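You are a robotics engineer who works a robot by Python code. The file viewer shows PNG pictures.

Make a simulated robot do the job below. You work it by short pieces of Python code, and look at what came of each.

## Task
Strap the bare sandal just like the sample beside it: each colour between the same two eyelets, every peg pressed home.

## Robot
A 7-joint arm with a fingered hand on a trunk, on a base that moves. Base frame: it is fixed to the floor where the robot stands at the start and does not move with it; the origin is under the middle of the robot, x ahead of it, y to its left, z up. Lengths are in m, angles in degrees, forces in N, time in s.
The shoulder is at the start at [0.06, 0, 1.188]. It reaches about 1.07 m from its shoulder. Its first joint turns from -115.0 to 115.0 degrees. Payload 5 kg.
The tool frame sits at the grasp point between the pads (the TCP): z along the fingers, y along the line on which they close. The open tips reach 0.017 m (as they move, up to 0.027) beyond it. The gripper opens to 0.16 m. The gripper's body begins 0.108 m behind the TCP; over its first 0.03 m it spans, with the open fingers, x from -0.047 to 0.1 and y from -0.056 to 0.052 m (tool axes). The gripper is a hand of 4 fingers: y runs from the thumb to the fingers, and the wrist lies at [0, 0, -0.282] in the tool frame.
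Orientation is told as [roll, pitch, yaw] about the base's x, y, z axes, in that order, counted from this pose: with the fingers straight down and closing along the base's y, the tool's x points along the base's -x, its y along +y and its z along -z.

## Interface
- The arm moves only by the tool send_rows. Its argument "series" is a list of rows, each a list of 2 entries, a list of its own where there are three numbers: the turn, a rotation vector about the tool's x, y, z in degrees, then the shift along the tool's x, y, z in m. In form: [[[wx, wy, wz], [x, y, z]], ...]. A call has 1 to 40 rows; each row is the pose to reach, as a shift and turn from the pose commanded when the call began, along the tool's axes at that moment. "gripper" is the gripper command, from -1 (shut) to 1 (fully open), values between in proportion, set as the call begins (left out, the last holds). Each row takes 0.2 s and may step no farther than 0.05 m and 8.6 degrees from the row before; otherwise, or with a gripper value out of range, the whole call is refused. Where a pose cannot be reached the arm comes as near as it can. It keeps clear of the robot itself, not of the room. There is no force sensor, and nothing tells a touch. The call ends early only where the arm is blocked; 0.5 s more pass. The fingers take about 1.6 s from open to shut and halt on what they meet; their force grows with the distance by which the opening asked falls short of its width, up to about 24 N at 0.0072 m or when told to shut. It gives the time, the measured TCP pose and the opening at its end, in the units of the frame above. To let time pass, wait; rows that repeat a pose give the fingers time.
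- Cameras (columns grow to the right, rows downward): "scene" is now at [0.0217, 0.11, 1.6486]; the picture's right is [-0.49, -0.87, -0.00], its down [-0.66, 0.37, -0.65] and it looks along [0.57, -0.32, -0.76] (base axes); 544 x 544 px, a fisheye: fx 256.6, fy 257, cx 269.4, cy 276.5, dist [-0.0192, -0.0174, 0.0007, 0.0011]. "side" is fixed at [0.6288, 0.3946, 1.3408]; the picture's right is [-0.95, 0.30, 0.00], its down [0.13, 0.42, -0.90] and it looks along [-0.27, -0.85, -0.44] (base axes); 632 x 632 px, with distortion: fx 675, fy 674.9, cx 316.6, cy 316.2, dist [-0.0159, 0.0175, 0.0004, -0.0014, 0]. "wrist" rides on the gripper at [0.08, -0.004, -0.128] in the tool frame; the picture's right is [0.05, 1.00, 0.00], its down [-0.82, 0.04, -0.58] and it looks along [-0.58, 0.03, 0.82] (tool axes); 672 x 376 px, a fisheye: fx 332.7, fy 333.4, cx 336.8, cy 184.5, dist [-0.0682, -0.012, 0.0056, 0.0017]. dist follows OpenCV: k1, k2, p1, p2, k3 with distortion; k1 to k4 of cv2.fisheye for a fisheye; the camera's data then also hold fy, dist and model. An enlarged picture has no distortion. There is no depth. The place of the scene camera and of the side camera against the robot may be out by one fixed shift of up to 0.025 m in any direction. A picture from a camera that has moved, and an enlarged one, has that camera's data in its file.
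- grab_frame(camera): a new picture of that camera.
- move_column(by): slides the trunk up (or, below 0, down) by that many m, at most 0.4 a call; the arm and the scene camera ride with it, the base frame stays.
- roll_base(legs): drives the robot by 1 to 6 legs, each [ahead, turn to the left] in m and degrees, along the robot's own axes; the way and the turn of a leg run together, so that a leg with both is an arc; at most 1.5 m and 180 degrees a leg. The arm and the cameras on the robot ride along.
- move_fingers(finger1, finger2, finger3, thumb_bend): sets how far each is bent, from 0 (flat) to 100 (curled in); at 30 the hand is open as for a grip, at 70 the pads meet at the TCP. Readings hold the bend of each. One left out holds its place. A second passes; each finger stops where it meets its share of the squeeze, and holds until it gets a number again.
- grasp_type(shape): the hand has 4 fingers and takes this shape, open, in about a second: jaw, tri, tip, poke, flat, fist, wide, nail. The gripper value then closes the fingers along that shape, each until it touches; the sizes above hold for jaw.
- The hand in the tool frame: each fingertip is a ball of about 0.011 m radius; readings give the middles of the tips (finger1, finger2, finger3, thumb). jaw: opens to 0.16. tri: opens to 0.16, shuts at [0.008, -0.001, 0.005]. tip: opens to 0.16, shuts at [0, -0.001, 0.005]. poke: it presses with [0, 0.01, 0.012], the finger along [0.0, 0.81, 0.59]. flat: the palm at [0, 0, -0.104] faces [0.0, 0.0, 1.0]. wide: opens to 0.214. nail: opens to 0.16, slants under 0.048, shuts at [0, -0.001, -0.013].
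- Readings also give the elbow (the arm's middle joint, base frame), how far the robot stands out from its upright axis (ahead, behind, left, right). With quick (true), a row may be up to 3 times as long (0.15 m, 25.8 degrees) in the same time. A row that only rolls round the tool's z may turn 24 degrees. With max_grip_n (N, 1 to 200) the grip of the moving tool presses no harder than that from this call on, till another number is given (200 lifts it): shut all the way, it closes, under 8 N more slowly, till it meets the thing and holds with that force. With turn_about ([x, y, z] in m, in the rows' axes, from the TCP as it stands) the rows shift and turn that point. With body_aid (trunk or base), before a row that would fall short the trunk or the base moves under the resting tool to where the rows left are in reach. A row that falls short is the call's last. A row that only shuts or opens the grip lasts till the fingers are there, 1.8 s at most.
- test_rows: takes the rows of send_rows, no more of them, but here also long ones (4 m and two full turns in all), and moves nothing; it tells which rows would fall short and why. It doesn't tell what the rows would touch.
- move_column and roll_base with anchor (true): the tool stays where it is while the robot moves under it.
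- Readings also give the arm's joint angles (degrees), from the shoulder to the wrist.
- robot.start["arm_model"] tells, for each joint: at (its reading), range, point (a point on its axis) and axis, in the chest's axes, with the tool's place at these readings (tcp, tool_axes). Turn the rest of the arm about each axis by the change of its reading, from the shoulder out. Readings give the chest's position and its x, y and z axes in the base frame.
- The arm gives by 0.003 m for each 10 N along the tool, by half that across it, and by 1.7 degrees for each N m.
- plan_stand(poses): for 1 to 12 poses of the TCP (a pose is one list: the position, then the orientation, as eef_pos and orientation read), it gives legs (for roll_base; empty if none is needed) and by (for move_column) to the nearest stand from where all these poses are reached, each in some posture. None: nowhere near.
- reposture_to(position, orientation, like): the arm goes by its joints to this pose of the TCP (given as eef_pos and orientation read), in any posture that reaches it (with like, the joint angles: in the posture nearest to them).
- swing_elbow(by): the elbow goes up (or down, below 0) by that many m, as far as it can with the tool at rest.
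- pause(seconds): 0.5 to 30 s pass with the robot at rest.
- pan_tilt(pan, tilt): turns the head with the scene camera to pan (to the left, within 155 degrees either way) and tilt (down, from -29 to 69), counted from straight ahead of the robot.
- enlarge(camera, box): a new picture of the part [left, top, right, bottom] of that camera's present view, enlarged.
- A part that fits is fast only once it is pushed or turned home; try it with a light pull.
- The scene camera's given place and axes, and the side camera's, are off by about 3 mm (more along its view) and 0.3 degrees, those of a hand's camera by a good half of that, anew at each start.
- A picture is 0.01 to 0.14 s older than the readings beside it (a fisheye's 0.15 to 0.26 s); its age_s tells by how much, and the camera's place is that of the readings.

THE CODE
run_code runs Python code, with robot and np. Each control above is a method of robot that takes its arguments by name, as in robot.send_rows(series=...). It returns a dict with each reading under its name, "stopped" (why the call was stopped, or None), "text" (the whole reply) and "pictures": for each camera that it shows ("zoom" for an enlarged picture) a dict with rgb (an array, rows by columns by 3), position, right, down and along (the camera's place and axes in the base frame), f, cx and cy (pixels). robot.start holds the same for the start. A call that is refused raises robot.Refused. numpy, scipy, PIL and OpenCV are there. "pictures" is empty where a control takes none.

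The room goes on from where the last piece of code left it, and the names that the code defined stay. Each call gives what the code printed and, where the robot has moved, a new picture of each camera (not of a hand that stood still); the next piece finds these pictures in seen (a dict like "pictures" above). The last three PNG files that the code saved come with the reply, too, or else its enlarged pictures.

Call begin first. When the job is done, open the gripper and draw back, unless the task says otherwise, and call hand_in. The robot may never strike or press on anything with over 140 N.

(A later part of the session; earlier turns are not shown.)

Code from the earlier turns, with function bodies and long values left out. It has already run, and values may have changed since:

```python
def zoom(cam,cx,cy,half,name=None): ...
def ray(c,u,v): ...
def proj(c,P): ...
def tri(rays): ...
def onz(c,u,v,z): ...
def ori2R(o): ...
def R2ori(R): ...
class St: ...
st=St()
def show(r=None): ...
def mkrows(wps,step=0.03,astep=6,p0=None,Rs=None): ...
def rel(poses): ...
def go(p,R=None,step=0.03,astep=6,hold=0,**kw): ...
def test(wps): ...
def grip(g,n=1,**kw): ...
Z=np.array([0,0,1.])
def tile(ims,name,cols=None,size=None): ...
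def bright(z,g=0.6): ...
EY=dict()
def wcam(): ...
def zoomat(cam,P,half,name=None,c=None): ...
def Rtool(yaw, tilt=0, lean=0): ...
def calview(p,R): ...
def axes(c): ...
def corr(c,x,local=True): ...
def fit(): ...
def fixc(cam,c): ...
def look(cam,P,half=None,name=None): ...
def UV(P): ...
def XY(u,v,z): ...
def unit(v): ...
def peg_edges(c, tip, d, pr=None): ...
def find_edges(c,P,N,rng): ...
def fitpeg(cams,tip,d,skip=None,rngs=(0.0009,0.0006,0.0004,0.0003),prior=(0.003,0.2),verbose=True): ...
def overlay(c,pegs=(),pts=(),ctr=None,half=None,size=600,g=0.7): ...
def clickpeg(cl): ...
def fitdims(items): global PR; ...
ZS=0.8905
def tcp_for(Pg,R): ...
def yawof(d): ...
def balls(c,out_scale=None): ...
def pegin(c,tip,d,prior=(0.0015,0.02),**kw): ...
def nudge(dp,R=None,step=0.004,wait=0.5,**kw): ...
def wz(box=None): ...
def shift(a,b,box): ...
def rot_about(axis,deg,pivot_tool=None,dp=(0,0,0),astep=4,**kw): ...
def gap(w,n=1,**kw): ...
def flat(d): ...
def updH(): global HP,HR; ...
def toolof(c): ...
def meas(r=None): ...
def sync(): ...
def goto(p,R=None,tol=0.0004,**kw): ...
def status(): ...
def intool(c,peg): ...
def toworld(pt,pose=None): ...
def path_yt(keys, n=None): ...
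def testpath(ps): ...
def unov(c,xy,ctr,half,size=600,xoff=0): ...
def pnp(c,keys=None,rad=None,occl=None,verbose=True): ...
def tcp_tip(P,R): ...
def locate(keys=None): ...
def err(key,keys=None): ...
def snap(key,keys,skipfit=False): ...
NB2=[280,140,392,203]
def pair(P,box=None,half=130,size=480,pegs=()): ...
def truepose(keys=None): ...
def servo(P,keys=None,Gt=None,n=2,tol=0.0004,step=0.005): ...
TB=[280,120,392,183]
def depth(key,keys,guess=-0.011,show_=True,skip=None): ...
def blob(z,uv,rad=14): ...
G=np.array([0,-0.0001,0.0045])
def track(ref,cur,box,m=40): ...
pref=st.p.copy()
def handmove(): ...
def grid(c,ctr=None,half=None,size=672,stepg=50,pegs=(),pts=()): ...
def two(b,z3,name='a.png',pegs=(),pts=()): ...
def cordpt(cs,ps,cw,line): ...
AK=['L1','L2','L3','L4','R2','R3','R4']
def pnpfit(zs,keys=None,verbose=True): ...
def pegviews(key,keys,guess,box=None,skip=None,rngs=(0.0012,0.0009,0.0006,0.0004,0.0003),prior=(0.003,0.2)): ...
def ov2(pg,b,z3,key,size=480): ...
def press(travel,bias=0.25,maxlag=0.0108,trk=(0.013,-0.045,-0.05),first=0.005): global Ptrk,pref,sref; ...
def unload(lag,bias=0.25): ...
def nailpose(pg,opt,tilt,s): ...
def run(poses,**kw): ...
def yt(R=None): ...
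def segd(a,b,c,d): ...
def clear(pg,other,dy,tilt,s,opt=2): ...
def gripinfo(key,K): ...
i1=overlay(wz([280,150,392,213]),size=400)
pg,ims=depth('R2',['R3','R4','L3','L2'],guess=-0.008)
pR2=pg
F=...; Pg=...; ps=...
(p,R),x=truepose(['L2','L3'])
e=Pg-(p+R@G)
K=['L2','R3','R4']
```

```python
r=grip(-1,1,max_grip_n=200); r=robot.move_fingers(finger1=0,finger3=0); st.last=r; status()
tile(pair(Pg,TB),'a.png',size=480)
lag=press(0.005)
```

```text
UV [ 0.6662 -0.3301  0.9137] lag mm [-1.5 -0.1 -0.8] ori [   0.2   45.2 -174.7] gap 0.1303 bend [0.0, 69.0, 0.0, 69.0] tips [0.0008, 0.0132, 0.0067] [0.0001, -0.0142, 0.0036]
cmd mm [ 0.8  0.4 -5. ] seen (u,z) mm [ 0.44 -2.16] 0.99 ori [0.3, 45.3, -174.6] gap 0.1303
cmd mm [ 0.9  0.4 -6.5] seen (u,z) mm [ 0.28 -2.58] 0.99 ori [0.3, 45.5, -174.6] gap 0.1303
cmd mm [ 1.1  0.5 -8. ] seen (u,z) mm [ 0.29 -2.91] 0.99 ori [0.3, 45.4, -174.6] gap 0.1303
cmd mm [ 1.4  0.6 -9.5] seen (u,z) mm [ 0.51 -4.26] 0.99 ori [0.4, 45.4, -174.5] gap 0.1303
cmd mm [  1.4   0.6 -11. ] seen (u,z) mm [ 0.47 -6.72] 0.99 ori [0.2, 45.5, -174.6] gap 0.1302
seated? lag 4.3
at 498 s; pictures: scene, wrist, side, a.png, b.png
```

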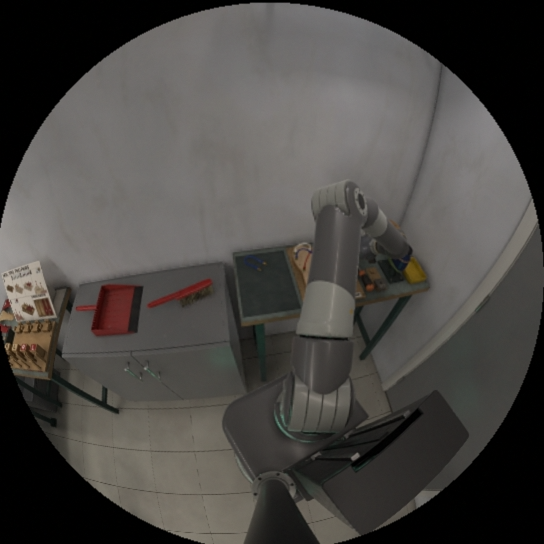

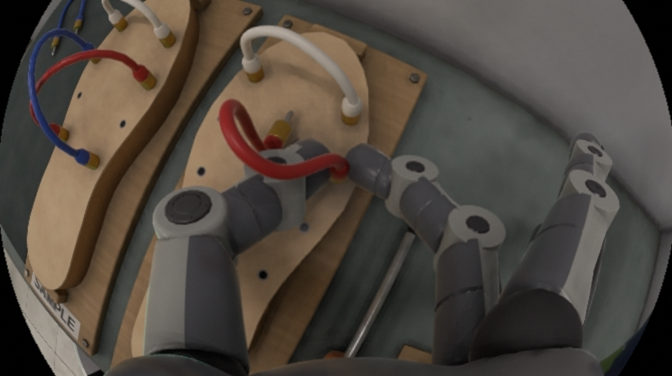

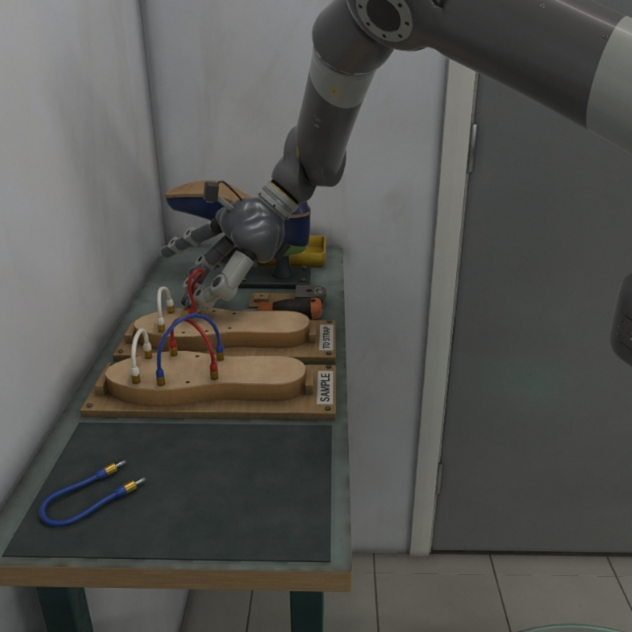

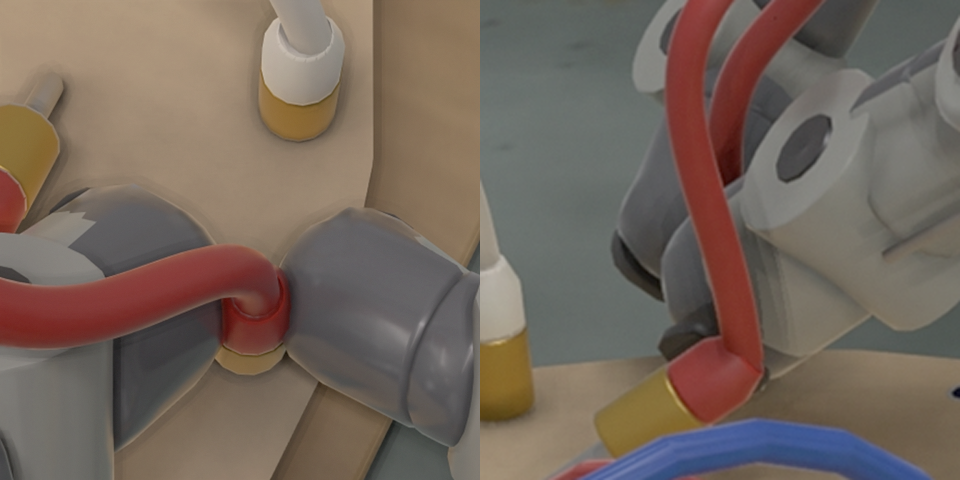

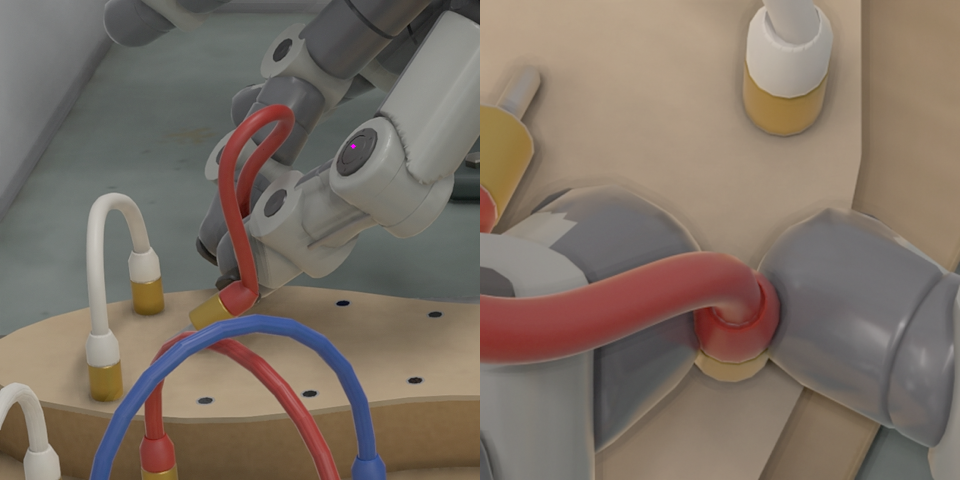

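```python
r=nudge(-0.0015*Z,step=0.001); m=handmove(); lag=(pref-st.p)[2]+m[1]/1000; print(lag)
unload(lag)
r=robot.move_fingers(finger2=66,thumb_bend=66); st.last=r
r=nudge(0.003*Z,step=0.002)
r=nudge(-0.030*F+0.003*Z,step=0.005)
r=nudge(-0.010*F+0.02*Z,step=0.01); status()
pg,ims=depth('R2',['L3','L2'],guess=-0.013)
tile(ims,'a.png',size=480)
```

```text
cmd mm [  1.4   0.6 -12.5] seen (u,z) mm [ 0.38 -6.79] 0.98 ori [0.2, 45.6, -174.7] gap 0.1303
0.005712520455950111
UV [ 0.63   -0.347   0.9323] lag mm [-1.7  0.6 -0.1] ori [   0.3   45.2 -174.7] gap 0.136 bend [0.0, 66.0, 0.0, 68.0] tips [-0.0003, 0.0182, 0.0063] [0.0001, -0.0198, 0.0057]
pnp [['L3', 'L2']] maxres 0.2 dx mm [-0.7 -0.  -0.6]
fit n [31, 27] med res px 0.48 tipUV [ 0.6695 -0.3274  0.8772] dUV [ 0.0967  0.0422 -0.9944]
tip-eyelet [  1.8281   1.2709 -13.2425]
at 507 s; pictures: scene, wrist, side, a.png
```

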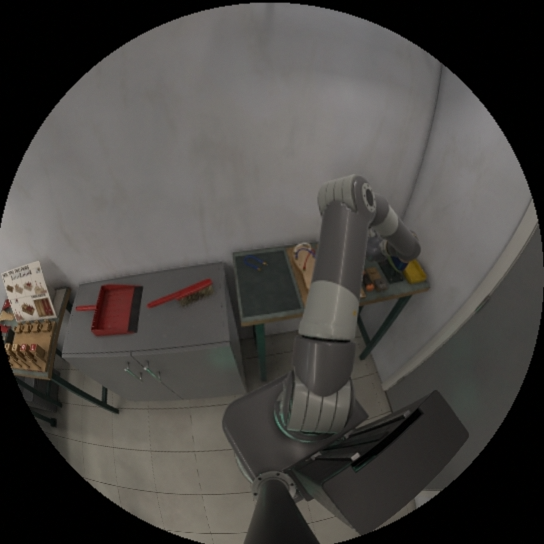

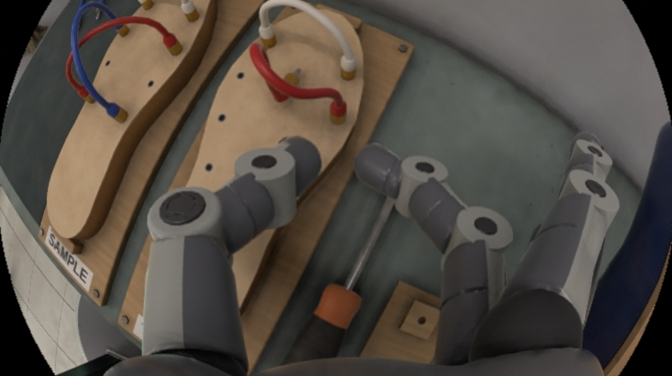

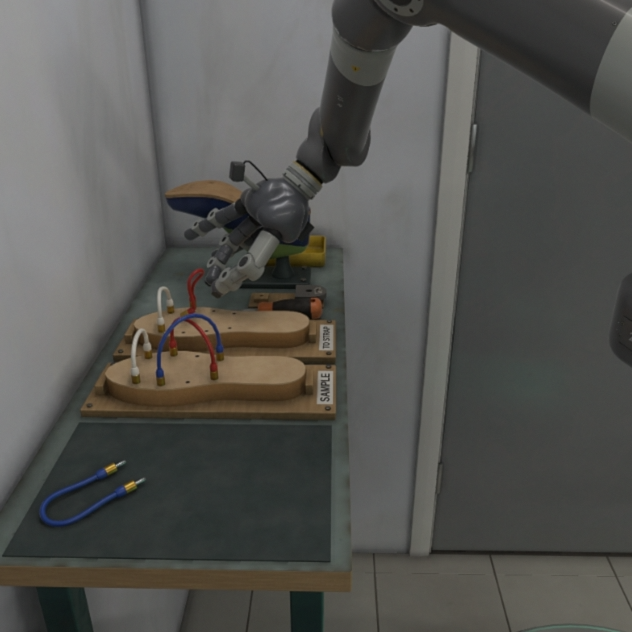

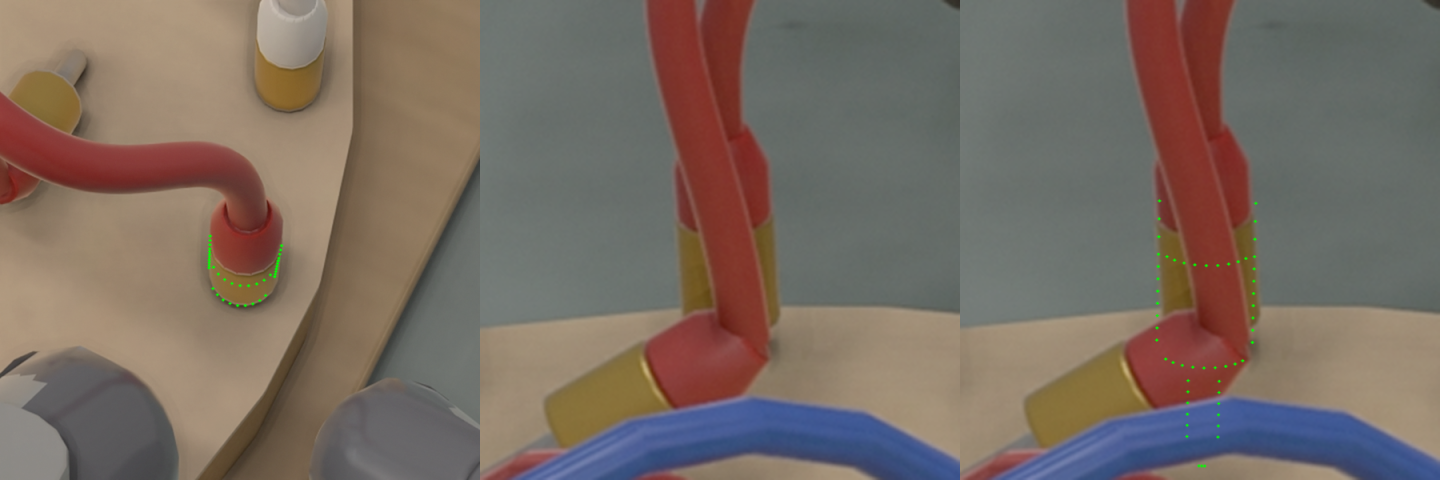

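```python
pg,ims=depth('R2',['L3','L2'],guess=-0.0095)
z=look('scene',EY['R2']+0.01*Z,45)
tile(ims+[bright(z)],'a.png',size=400)
```

```text
pnp [['L3', 'L2']] maxres 0.2 dx mm [-0.7 -0.  -0.6]
fit n [40, 31] med res px 0.35 tipUV [ 0.6672 -0.3293  0.8807] dUV [ 0.006  -0.0308 -0.9995]
tip-eyelet [-0.4616 -0.6322 -9.807 ]
at 507 s; pictures: a.png
```

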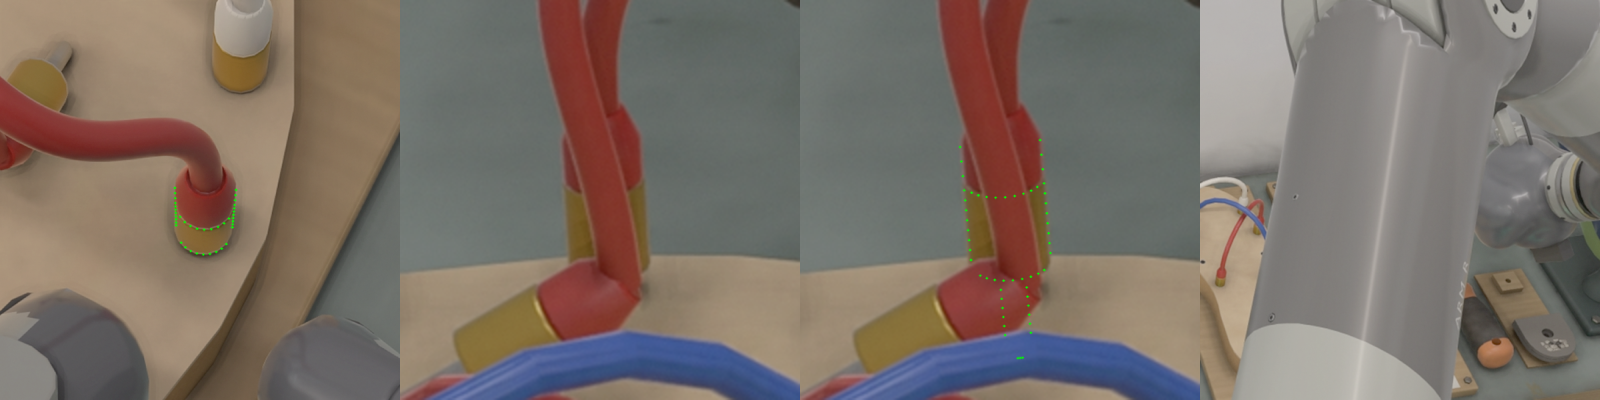

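```python
pR2=pg
r=gap(0.016,max_grip_n=200)
Pg=EY['R2']+(0.0032+0.021)*Z; Pg[:2]=(pR2[0]-0.034*pR2[1])[:2]
(p,R),x=truepose(['L2','L3']); e=Pg-(p+R@G); print(UV(e)*1000)
r=nudge(e-0.022*F,step=0.008); r=nudge(0.020*F,step=0.005)
x=servo(Pg,K)
i1=pair(Pg,TB,size=400)
r=grip(-1,1,max_grip_n=200); print(r['bend'],r['finger_gap'],r['time']); r=robot.pause(seconds=0.5); st.last=r; status()
tile(i1+pair(Pg,TB,size=400),'a.png',size=400)
```

```text
pnp [['L2', 'L3']] maxres 0.2 dx mm [-0.7 -0.1 -0.6]
[ 34.3895  16.5794 -15.0119]
pnp [['R3', 'R4']] maxres 0.2 dx mm [ 1.3 -0.7 -0.5]
servo err [ 2.08 -0.21  0.04]
pnp [['R3', 'R4']] maxres 0.2 dx mm [ 0.4 -0.7 -0.9]
servo err [0.4  0.41 0.24]
pnp [['R3', 'R4']] maxres 0.2 dx mm [ 0.4 -0.7 -1. ]
servo err [0.4  0.4  0.21]
[12.0, 69.0, 12.0, 69.0] 0.0042 514.5
UV [ 0.6635 -0.3301  0.917 ] lag mm [-0.1 -0.4  0.4] ori [   0.1   45.1 -174.7] gap 0.0045 bend [23.0, 69.0, 18.0, 69.0] tips [0.0003, 0.0128, 0.0057] [-0.0013, -0.0143, 0.0037]
at 515 s; pictures: scene, wrist, side, a.png
```

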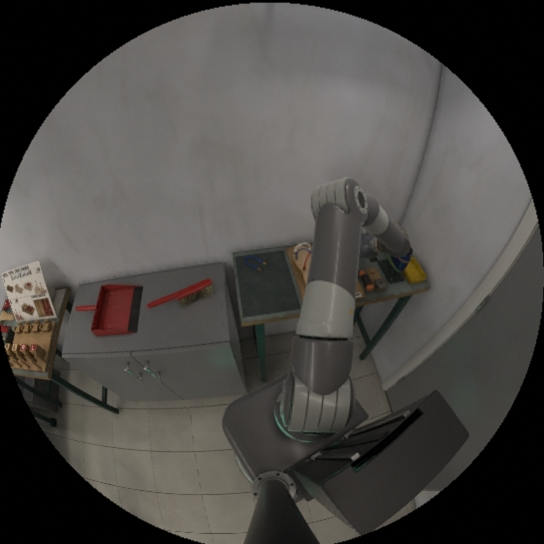

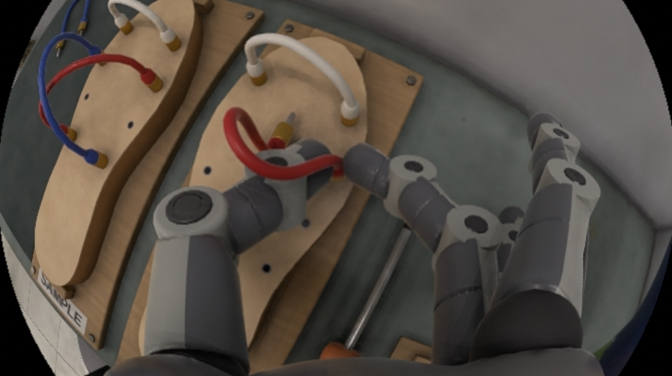

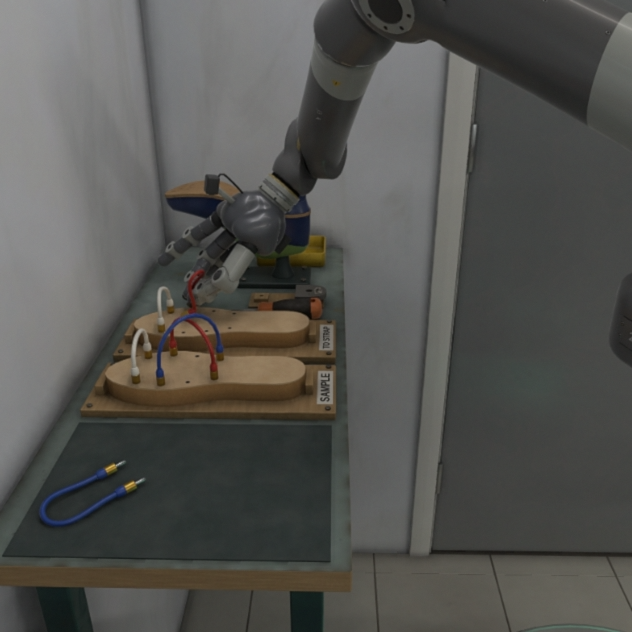

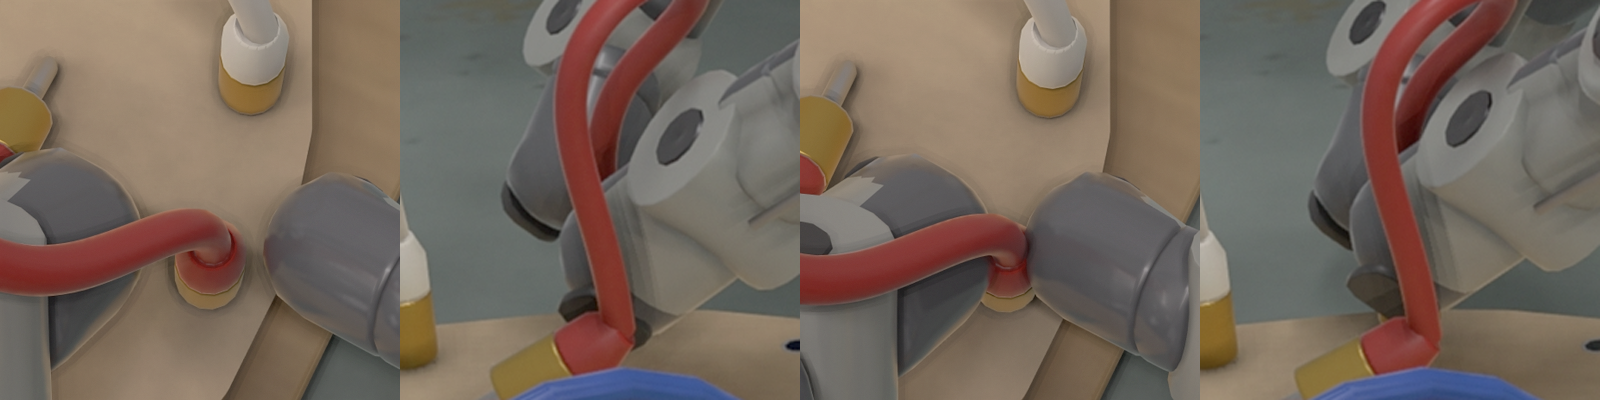

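```python
r=robot.move_fingers(finger1=0,finger3=0); st.last=r; status()
lag=press(0.0045); print(st.last['fingertips'],st.last['bend'])
```

```text
UV [ 0.6635 -0.3301  0.917 ] lag mm [-0.1 -0.4  0.4] ori [   0.1   45.1 -174.7] gap 0.1284 bend [1.0, 69.0, 15.0, 69.0] tips [0.0003, 0.0128, 0.0057] [-0.0013, -0.0143, 0.0037]
cmd mm [ 0.8  0.4 -5. ] seen (u,z) mm [ 0.18 -1.16] 0.99 ori [0.1, 45.4, -174.7] gap 0.1291
cmd mm [ 1.1  0.5 -6.5] seen (u,z) mm [ 0.49 -1.84] 1.0 ori [0.4, 45.4, -174.5] gap 0.129
cmd mm [ 1.3  0.6 -8. ] seen (u,z) mm [ 0.46 -3.03] 0.99 ori [0.4, 45.4, -174.5] gap 0.1288
cmd mm [ 1.4  0.6 -9.5] seen (u,z) mm [ 0.4  -4.93] 0.98 ori [0.4, 45.4, -174.5] gap 0.1288
cmd mm [  1.3   0.6 -11. ] seen (u,z) mm [ 0.23 -5.9 ] 1.0 ori [0.3, 45.5, -174.5] gap 0.1297
cmd mm [  1.4   0.6 -12.5] seen (u,z) mm [ 0.19 -6.48] 0.99 ori [0.5, 45.5, -174.5] gap 0.1295
cmd mm [  1.6   0.7 -14. ] seen (u,z) mm [  0.1  -10.04] 0.97 ori [0.5, 45.4, -174.4] gap 0.1296
seated? lag 4.0
[[0.0295, 0.126, -0.0156], [0.0003, 0.0128, 0.0057], [-0.0302, 0.1051, -0.0002], [0.0003, -0.0142, 0.0028]] [0.0, 69.0, 16.0, 69.0]
at 525 s; pictures: scene, wrist, side, b.png
```

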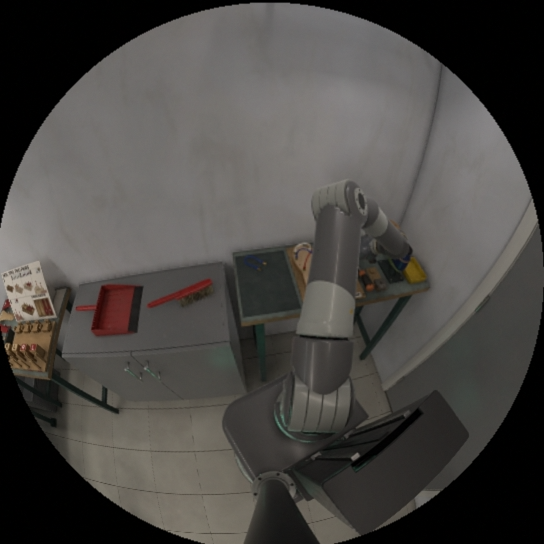

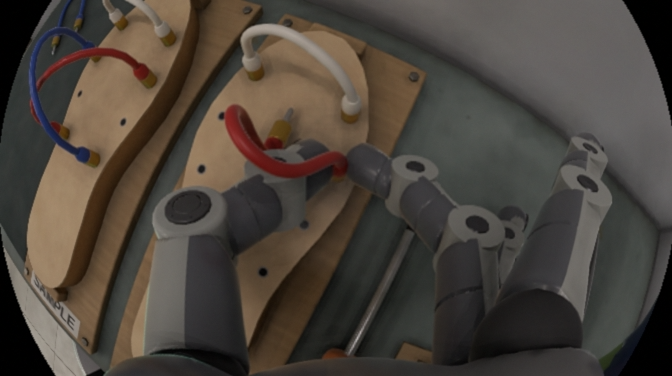

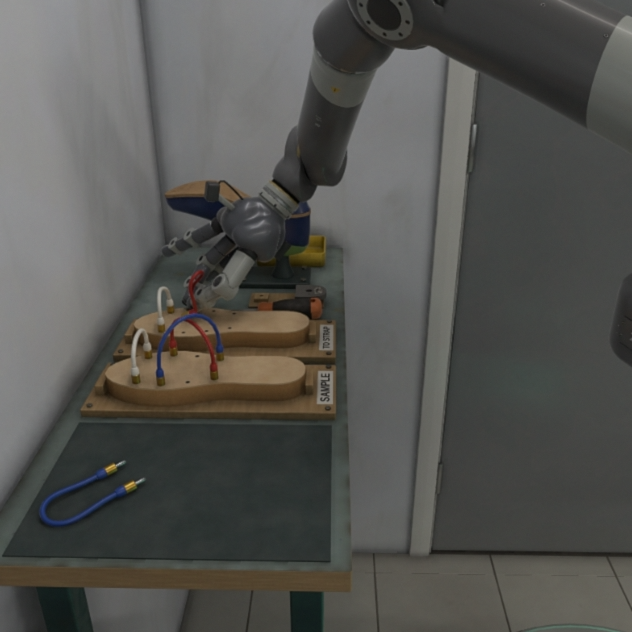

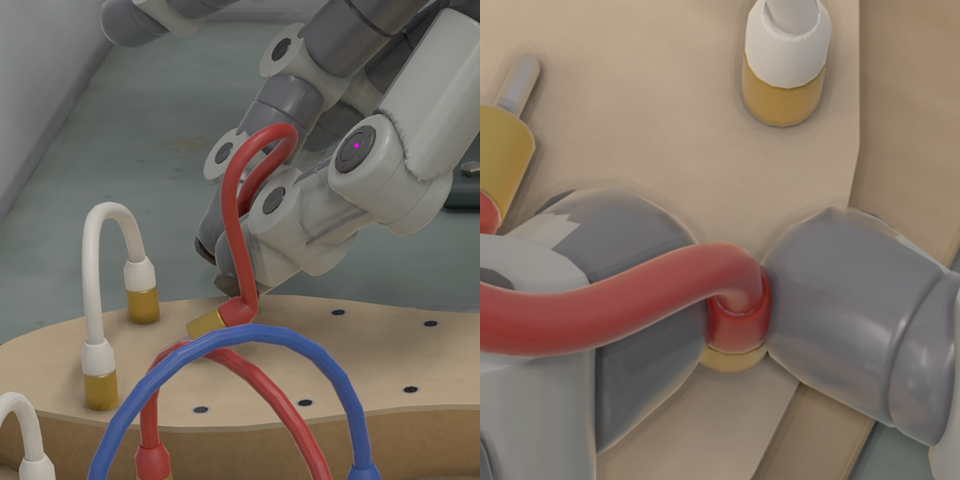

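```python
unload(lag)
r=robot.move_fingers(finger2=66,thumb_bend=66); st.last=r
r=nudge(0.003*Z,step=0.002)
r=nudge(-0.030*F+0.003*Z,step=0.005)
r=nudge(-0.010*F+0.02*Z,step=0.01); status()
pg,ims=depth('R2',['L3','L2'],guess=-0.0125)
tile(ims,'a.png',size=480)
```

```text
UV [ 0.6283 -0.3459  0.9332] lag mm [-0.8 -0.5  0.2] ori [   0.1   45.2 -174.8] gap 0.1366 bend [0.0, 66.0, 15.0, 65.0] tips [0.0001, 0.0174, 0.0057] [-0.0001, -0.0215, 0.004]
pnp [['L3', 'L2']] maxres 0.2 dx mm [-0.3 -0.2 -0.8]
fit n [40, 30] med res px 0.42 tipUV [ 0.6663 -0.329   0.8775] dUV [-0.0608 -0.0076 -0.9981]
tip-eyelet [ -1.3611  -0.3018 -12.9762]
at 533 s; pictures: scene, wrist, side, a.png
```

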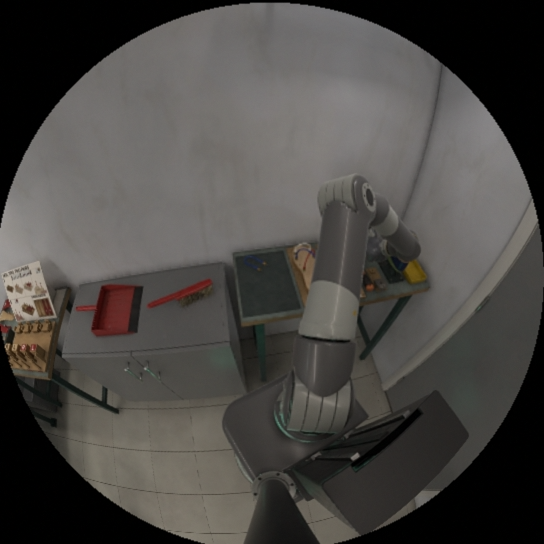

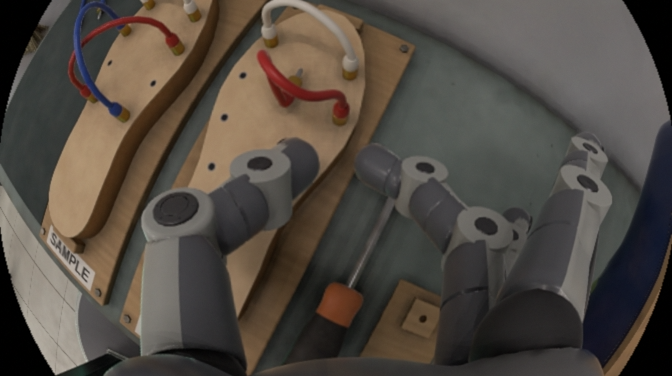

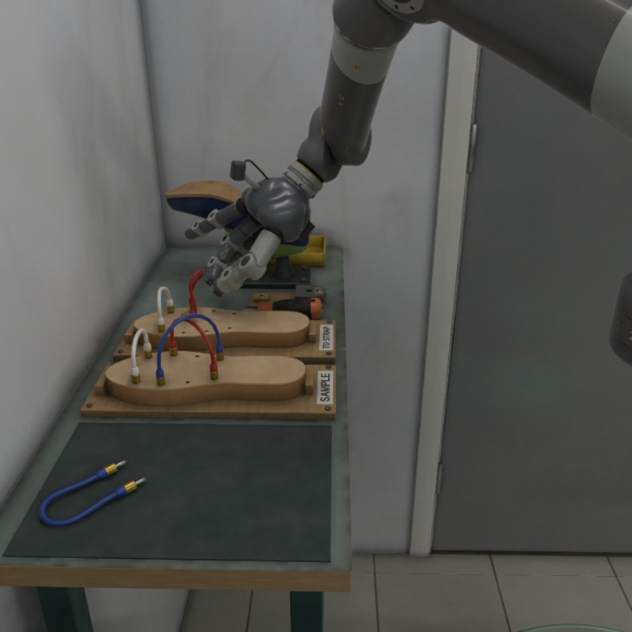

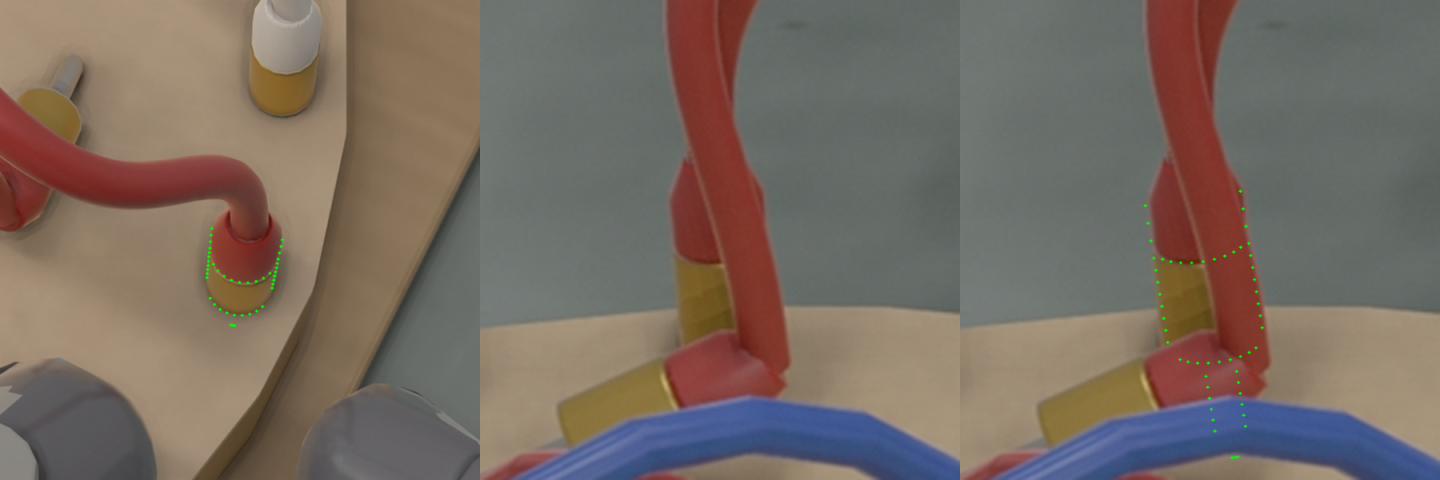

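```python
Rc=Rtool(143,-55); Fc=flat(Rc[:,2])
Pc0=XY(0.664,-0.285,0.908)
ps=path_yt([(st.p,185,-45),(XY(0.61,-0.32,0.96),170,-50),(tcp_for(Pc0-0.045*Fc+0.025*Z,Rc),143,-55)])
if testpath(ps):
    r=run(ps); r=gap(0.016,max_grip_n=5); status(); print(st.last['elbow'])
    K2=['L2','R3']
    b=look('wrist',Pc0+0.01*Z,85); z3=look('side',Pc0+0.015*Z,53)
    two(b,z3,'a.png',pts=[EY[k] for k in AK]+[Pc0])
```

```text
every row is in reach
fingertips at the last pose, as now bent (base frame): [[0.422, -0.56, 0.969], [0.487, -0.474, 0.931], [0.416, -0.532, 0.911], [0.509, -0.442, 0.933]]
UV [ 0.6174 -0.2715  0.9362] lag mm [-0.3  0.4 -0.2] ori [ -0.2  55.1 142.8] gap 0.0167 bend [0.0, 66.0, 1.0, 65.0] tips [0.0001, 0.0174, 0.0057] [-0.0001, -0.0215, 0.004]
[0.3575, -0.0838, 1.4104]
at 536 s; pictures: scene, wrist, side, a.png
```

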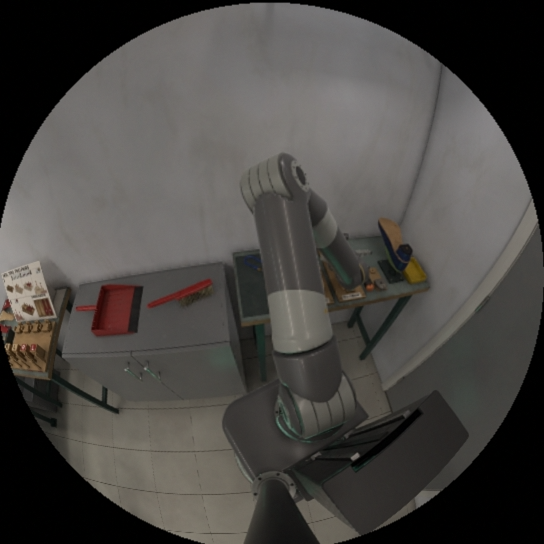

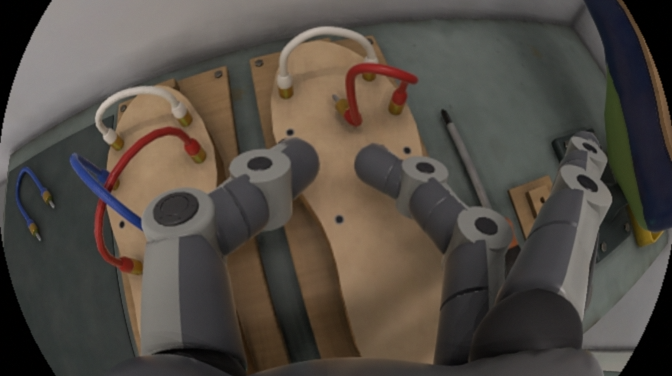

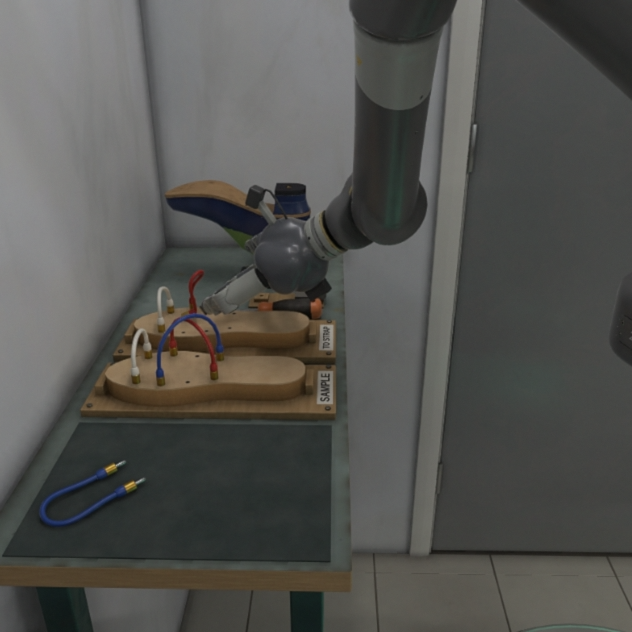

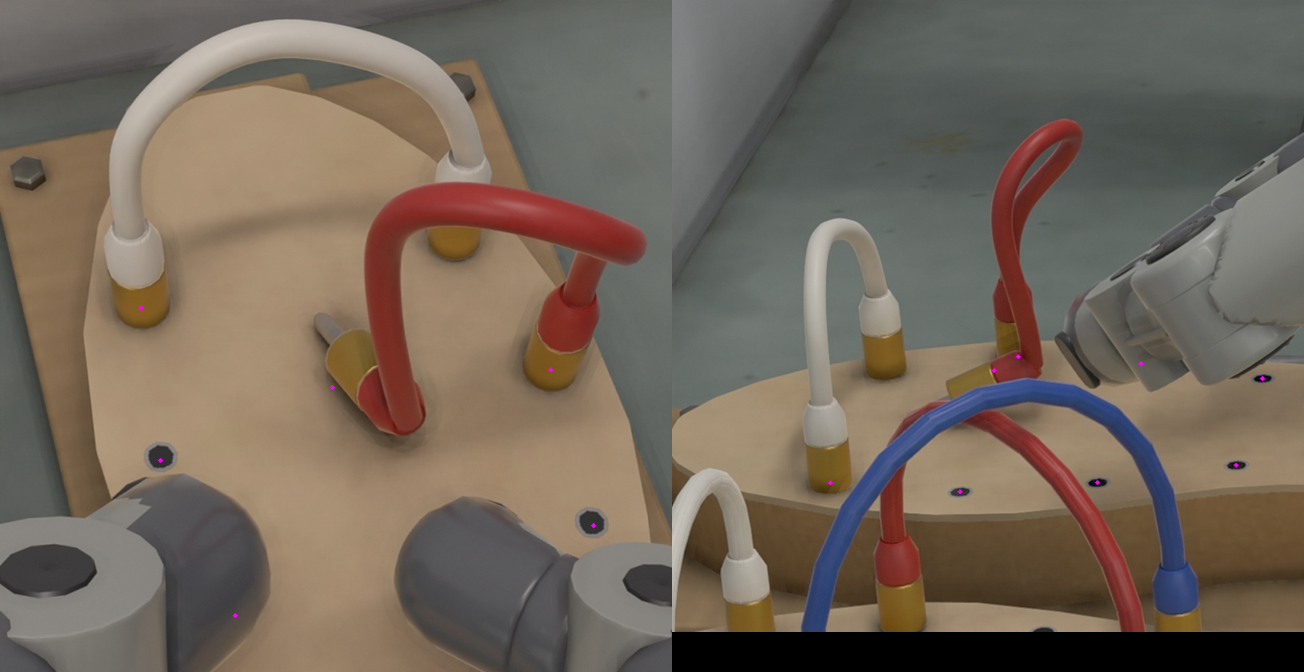

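```python
x,ze=locate(['L2','R3','L4']); bc=corr(b,x)
line=[(407,428),(396,380),(386,320),(383,260),(400,215)]
cp=[]
for ps_ in [(361,366),(358,345),(354,325),(349,305),(343,285),(333,250)]:
    P,e,q=cordpt(z3,ps_,bc,line); cp.append(P); print(ps_,UV(P),round(e*1000,2),q.round())
print('tip',UV(onz(bc,319,317,ZS+0.0016)))
ft=np.array(st.last['fingertips'])
for yaw in (120,130,140):
    R_=Rtool(yaw,-55); T=tcp_for(cp[2],R_)
    fj=T+R_@np.array([0,0.040,-0.010]); fb=T+R_@ft[1]; tj=T+R_@np.array([0,-0.036,-0.012])
    a0=EY['R2'];a1=EY['R2']+0.04*Z
    print(yaw,'finger-R2',round(segd(fb,fj,a0,a1)*1000,1),'thumb joint',UV(tj))
```

```text
pnp [['L2', 'R3', 'L4']] maxres 0.4 dx mm [ 0.4  0.6 -0.9]
(361, 366) [ 0.6568 -0.296   0.9038] 0.01 [405. 420.]
(358, 345) [ 0.6567 -0.2946  0.9101] 0.0 [401. 402.]
(354, 325) [ 0.657  -0.2933  0.9161] 0.01 [396. 382.]
(349, 305) [ 0.6575 -0.2923  0.922 ] 0.01 [393. 359.]
(343, 285) [ 0.6583 -0.2914  0.9277] 0.0 [388. 334.]
(333, 250) [ 0.6598 -0.2904  0.9375] 0.07 [384. 287.]
tip [ 0.6877 -0.2902  0.8921]
120 finger-R2 30.3 thumb joint [ 0.6703 -0.2574  0.9256]
130 finger-R2 27.3 thumb joint [ 0.6639 -0.2556  0.9256]
140 finger-R2 24.5 thumb joint [ 0.6572 -0.255   0.9256]
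at 536 s; pictures: 1455_zoom.png
```

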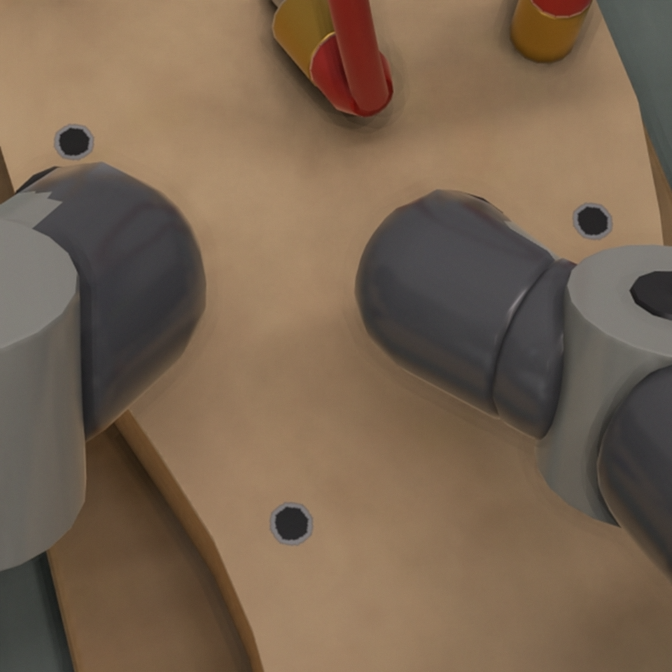

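```python
Rc=Rtool(135,-55); Fc=flat(Rc[:,2])
Pc=cp[1]+(cp[2]-cp[1])*0.8; print(UV(Pc))
ps=mkrows([(tcp_for(Pc-0.032*Fc+0.008*Z,Rc),Rc),(tcp_for(Pc-0.018*Fc,Rc),Rc)],0.008,4)
if testpath(ps):
    r=run(ps); st.last=robot.pause(seconds=0.5)
    (p,R),x=truepose(['L4','R4','R3','L3']); e=Pc-(p+R@G); print(UV(e)*1000)
    r=nudge(e-0.002*Fc,step=0.004)
    x=servo(Pc,['L3','L4','R3','R4'])
    tile(pair(Pc,TB),'a.png',size=480)
```

```text
[ 0.6569 -0.2936  0.9149]
every row is in reach
fingertips at the last pose, as now bent (base frame): [[0.424, -0.569, 0.95], [0.499, -0.493, 0.913], [0.399, -0.544, 0.901], [0.525, -0.464, 0.915]]
pnp [['L4', 'L3']] maxres 1.4 dx mm [ 0.5 -0.7 -3.1]
[17.0539 -7.5508 -2.2327]
pnp [['L3', 'L4', 'R4']] maxres 0.6 dx mm [ 0.3 -0.1 -0.6]
servo err [ 1.93 -0.64  0.85]
pnp [['L3', 'L4', 'R4']] maxres 0.6 dx mm [ 0.3 -1.1 -0.8]
servo err [-0.11 -0.22 -0.14]
at 541 s; pictures: scene, wrist, side, a.png
```

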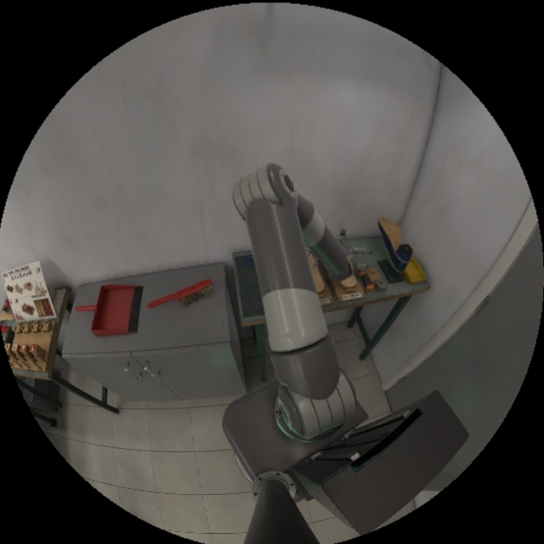

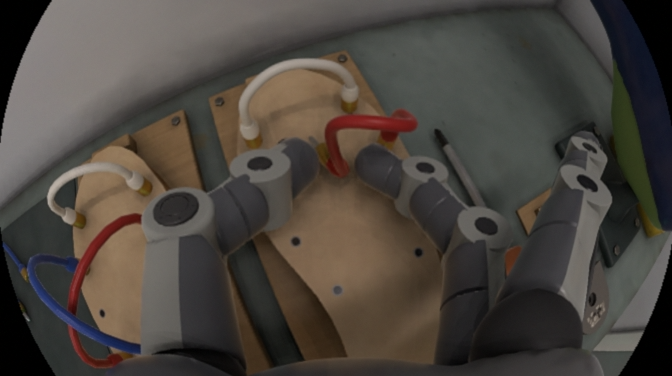

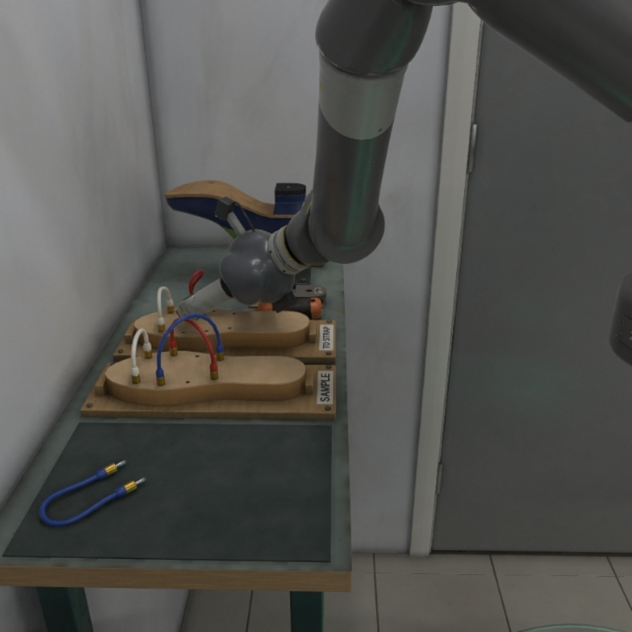

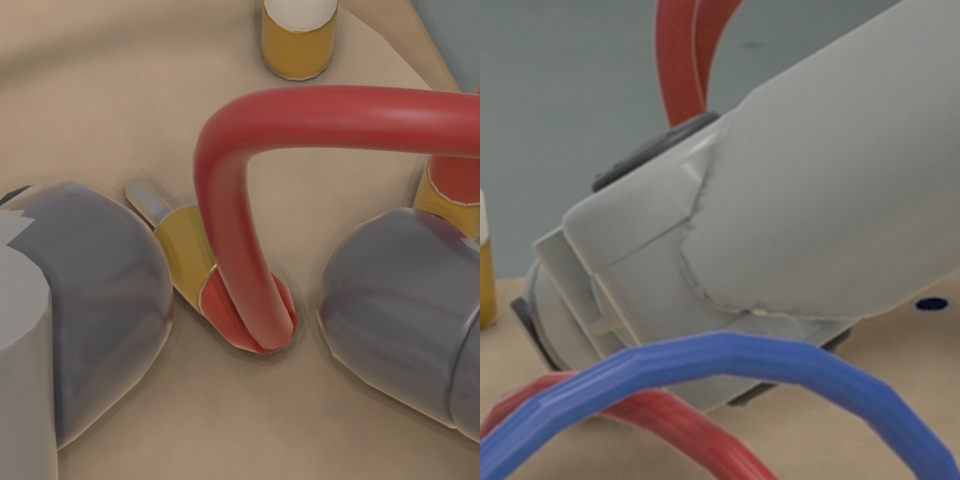

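```python
r=grip(0.002/0.08-1,1,max_grip_n=5); st.last=robot.pause(seconds=0.5); status()
i1=pair(Pc,TB,size=400)
dU=XY(1,0,0)-XY(0,0,0); dV=XY(0,1,0)-XY(0,0,0)
r=nudge(0.014*Z-0.004*dU+0.002*dV,step=0.003)
r=nudge(0.016*Z-0.016*dU+0.008*dV,step=0.004,wait=1.0); status()
p,R=meas()
tile(i1+pair(p-0.02*Z,NB2,size=400),'a.png',size=400)
```

```text
UV [ 0.6529 -0.2913  0.9165] lag mm [ 1.1 -1.2  0.1] ori [ -0.1  55.1 134.9] gap 0.0 bend [13.0, 69.0, 14.0, 70.0] tips [0.0004, 0.0108, 0.0088] [-0.0002, -0.0145, 0.0046]
UV [ 0.6339 -0.2816  0.9458] lag mm [ 0.1 -0.8  0.8] ori [ -0.2  55.  134.9] gap 0.0 bend [23.0, 69.0, 23.0, 70.0] tips [0.0004, 0.0108, 0.0088] [-0.0002, -0.0145, 0.0046]
at 547 s; pictures: scene, wrist, side, a.png
```

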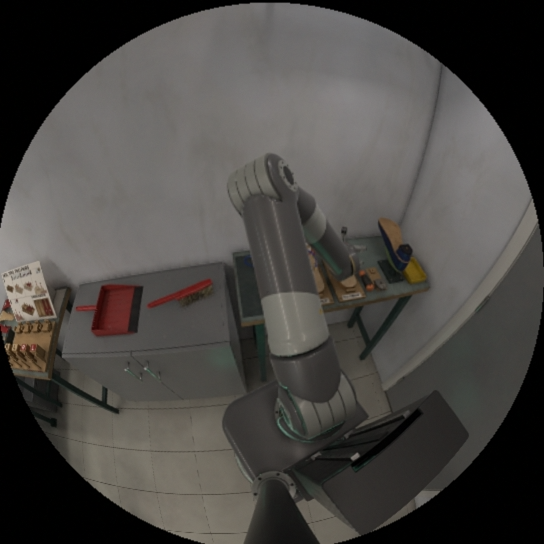

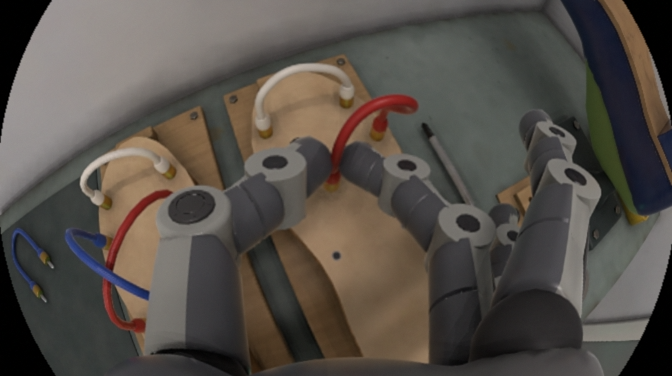

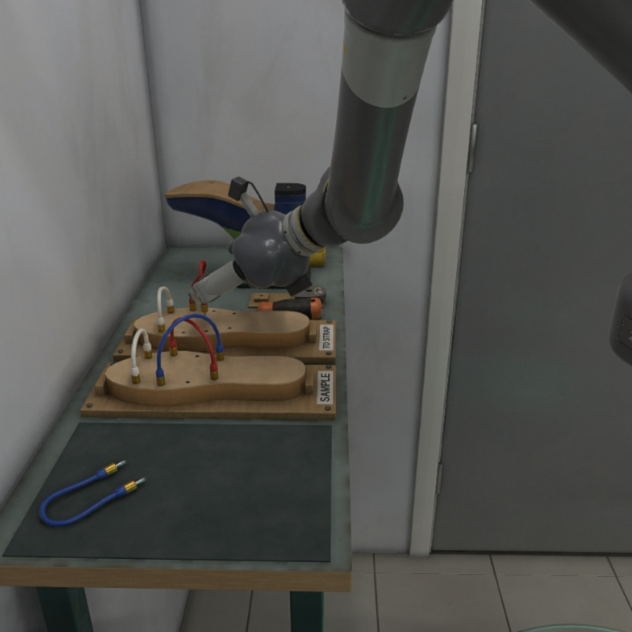

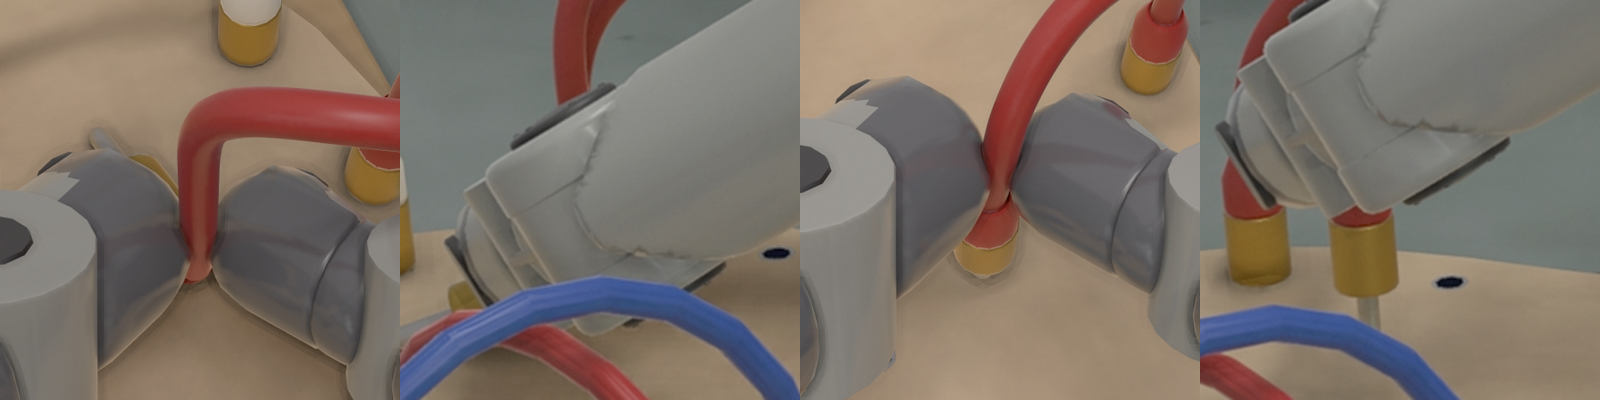

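```python
p,R=meas(); g0=p+R@G; tip0=g0-0.0465*Z-0.004*Fc
b=look('wrist',tip0+0.02*Z,56); z3=look('side',tip0+0.02*Z,53)
pg=fitpeg([b,z3],tip0,-Z,rngs=(0.003,0.002,0.0012,0.0009,0.0006,0.0004),skip=[('pin','tip'),('tip',)],prior=(0.005,0.1))
two(b,z3,'b.png',pegs=[pg])
d=EY['L4']+0.007*Z-pg[0]; print(UV(d)*1000)
r=nudge(d,step=0.004,wait=1.0); status()
K4=['L2','R3','L4']
guess=(EY['L4']+0.007*Z,-Z)
b=look('wrist',EY['L4']+0.02*Z,70); z3=look('side',EY['L4']+0.02*Z,53)
two(b,z3,'a.png',pegs=[guess],pts=[EY[k] for k in AK])
```

```text
fit n [10, 13] med res px 0.64 tipUV [ 0.6362 -0.2829  0.8985] dUV [ 0.0089 -0.0591 -0.9982]
[-31.9709  12.8435  -1.0686]
UV [ 0.6027 -0.2691  0.944 ] lag mm [-0.7 -0.5  1.5] ori [  0.   55.1 135.2] gap 0.0 bend [23.0, 69.0, 23.0, 70.0] tips [0.0004, 0.0108, 0.0088] [-0.0002, -0.0145, 0.0046]
at 550 s; pictures: scene, wrist, side, b.png, a.png
```

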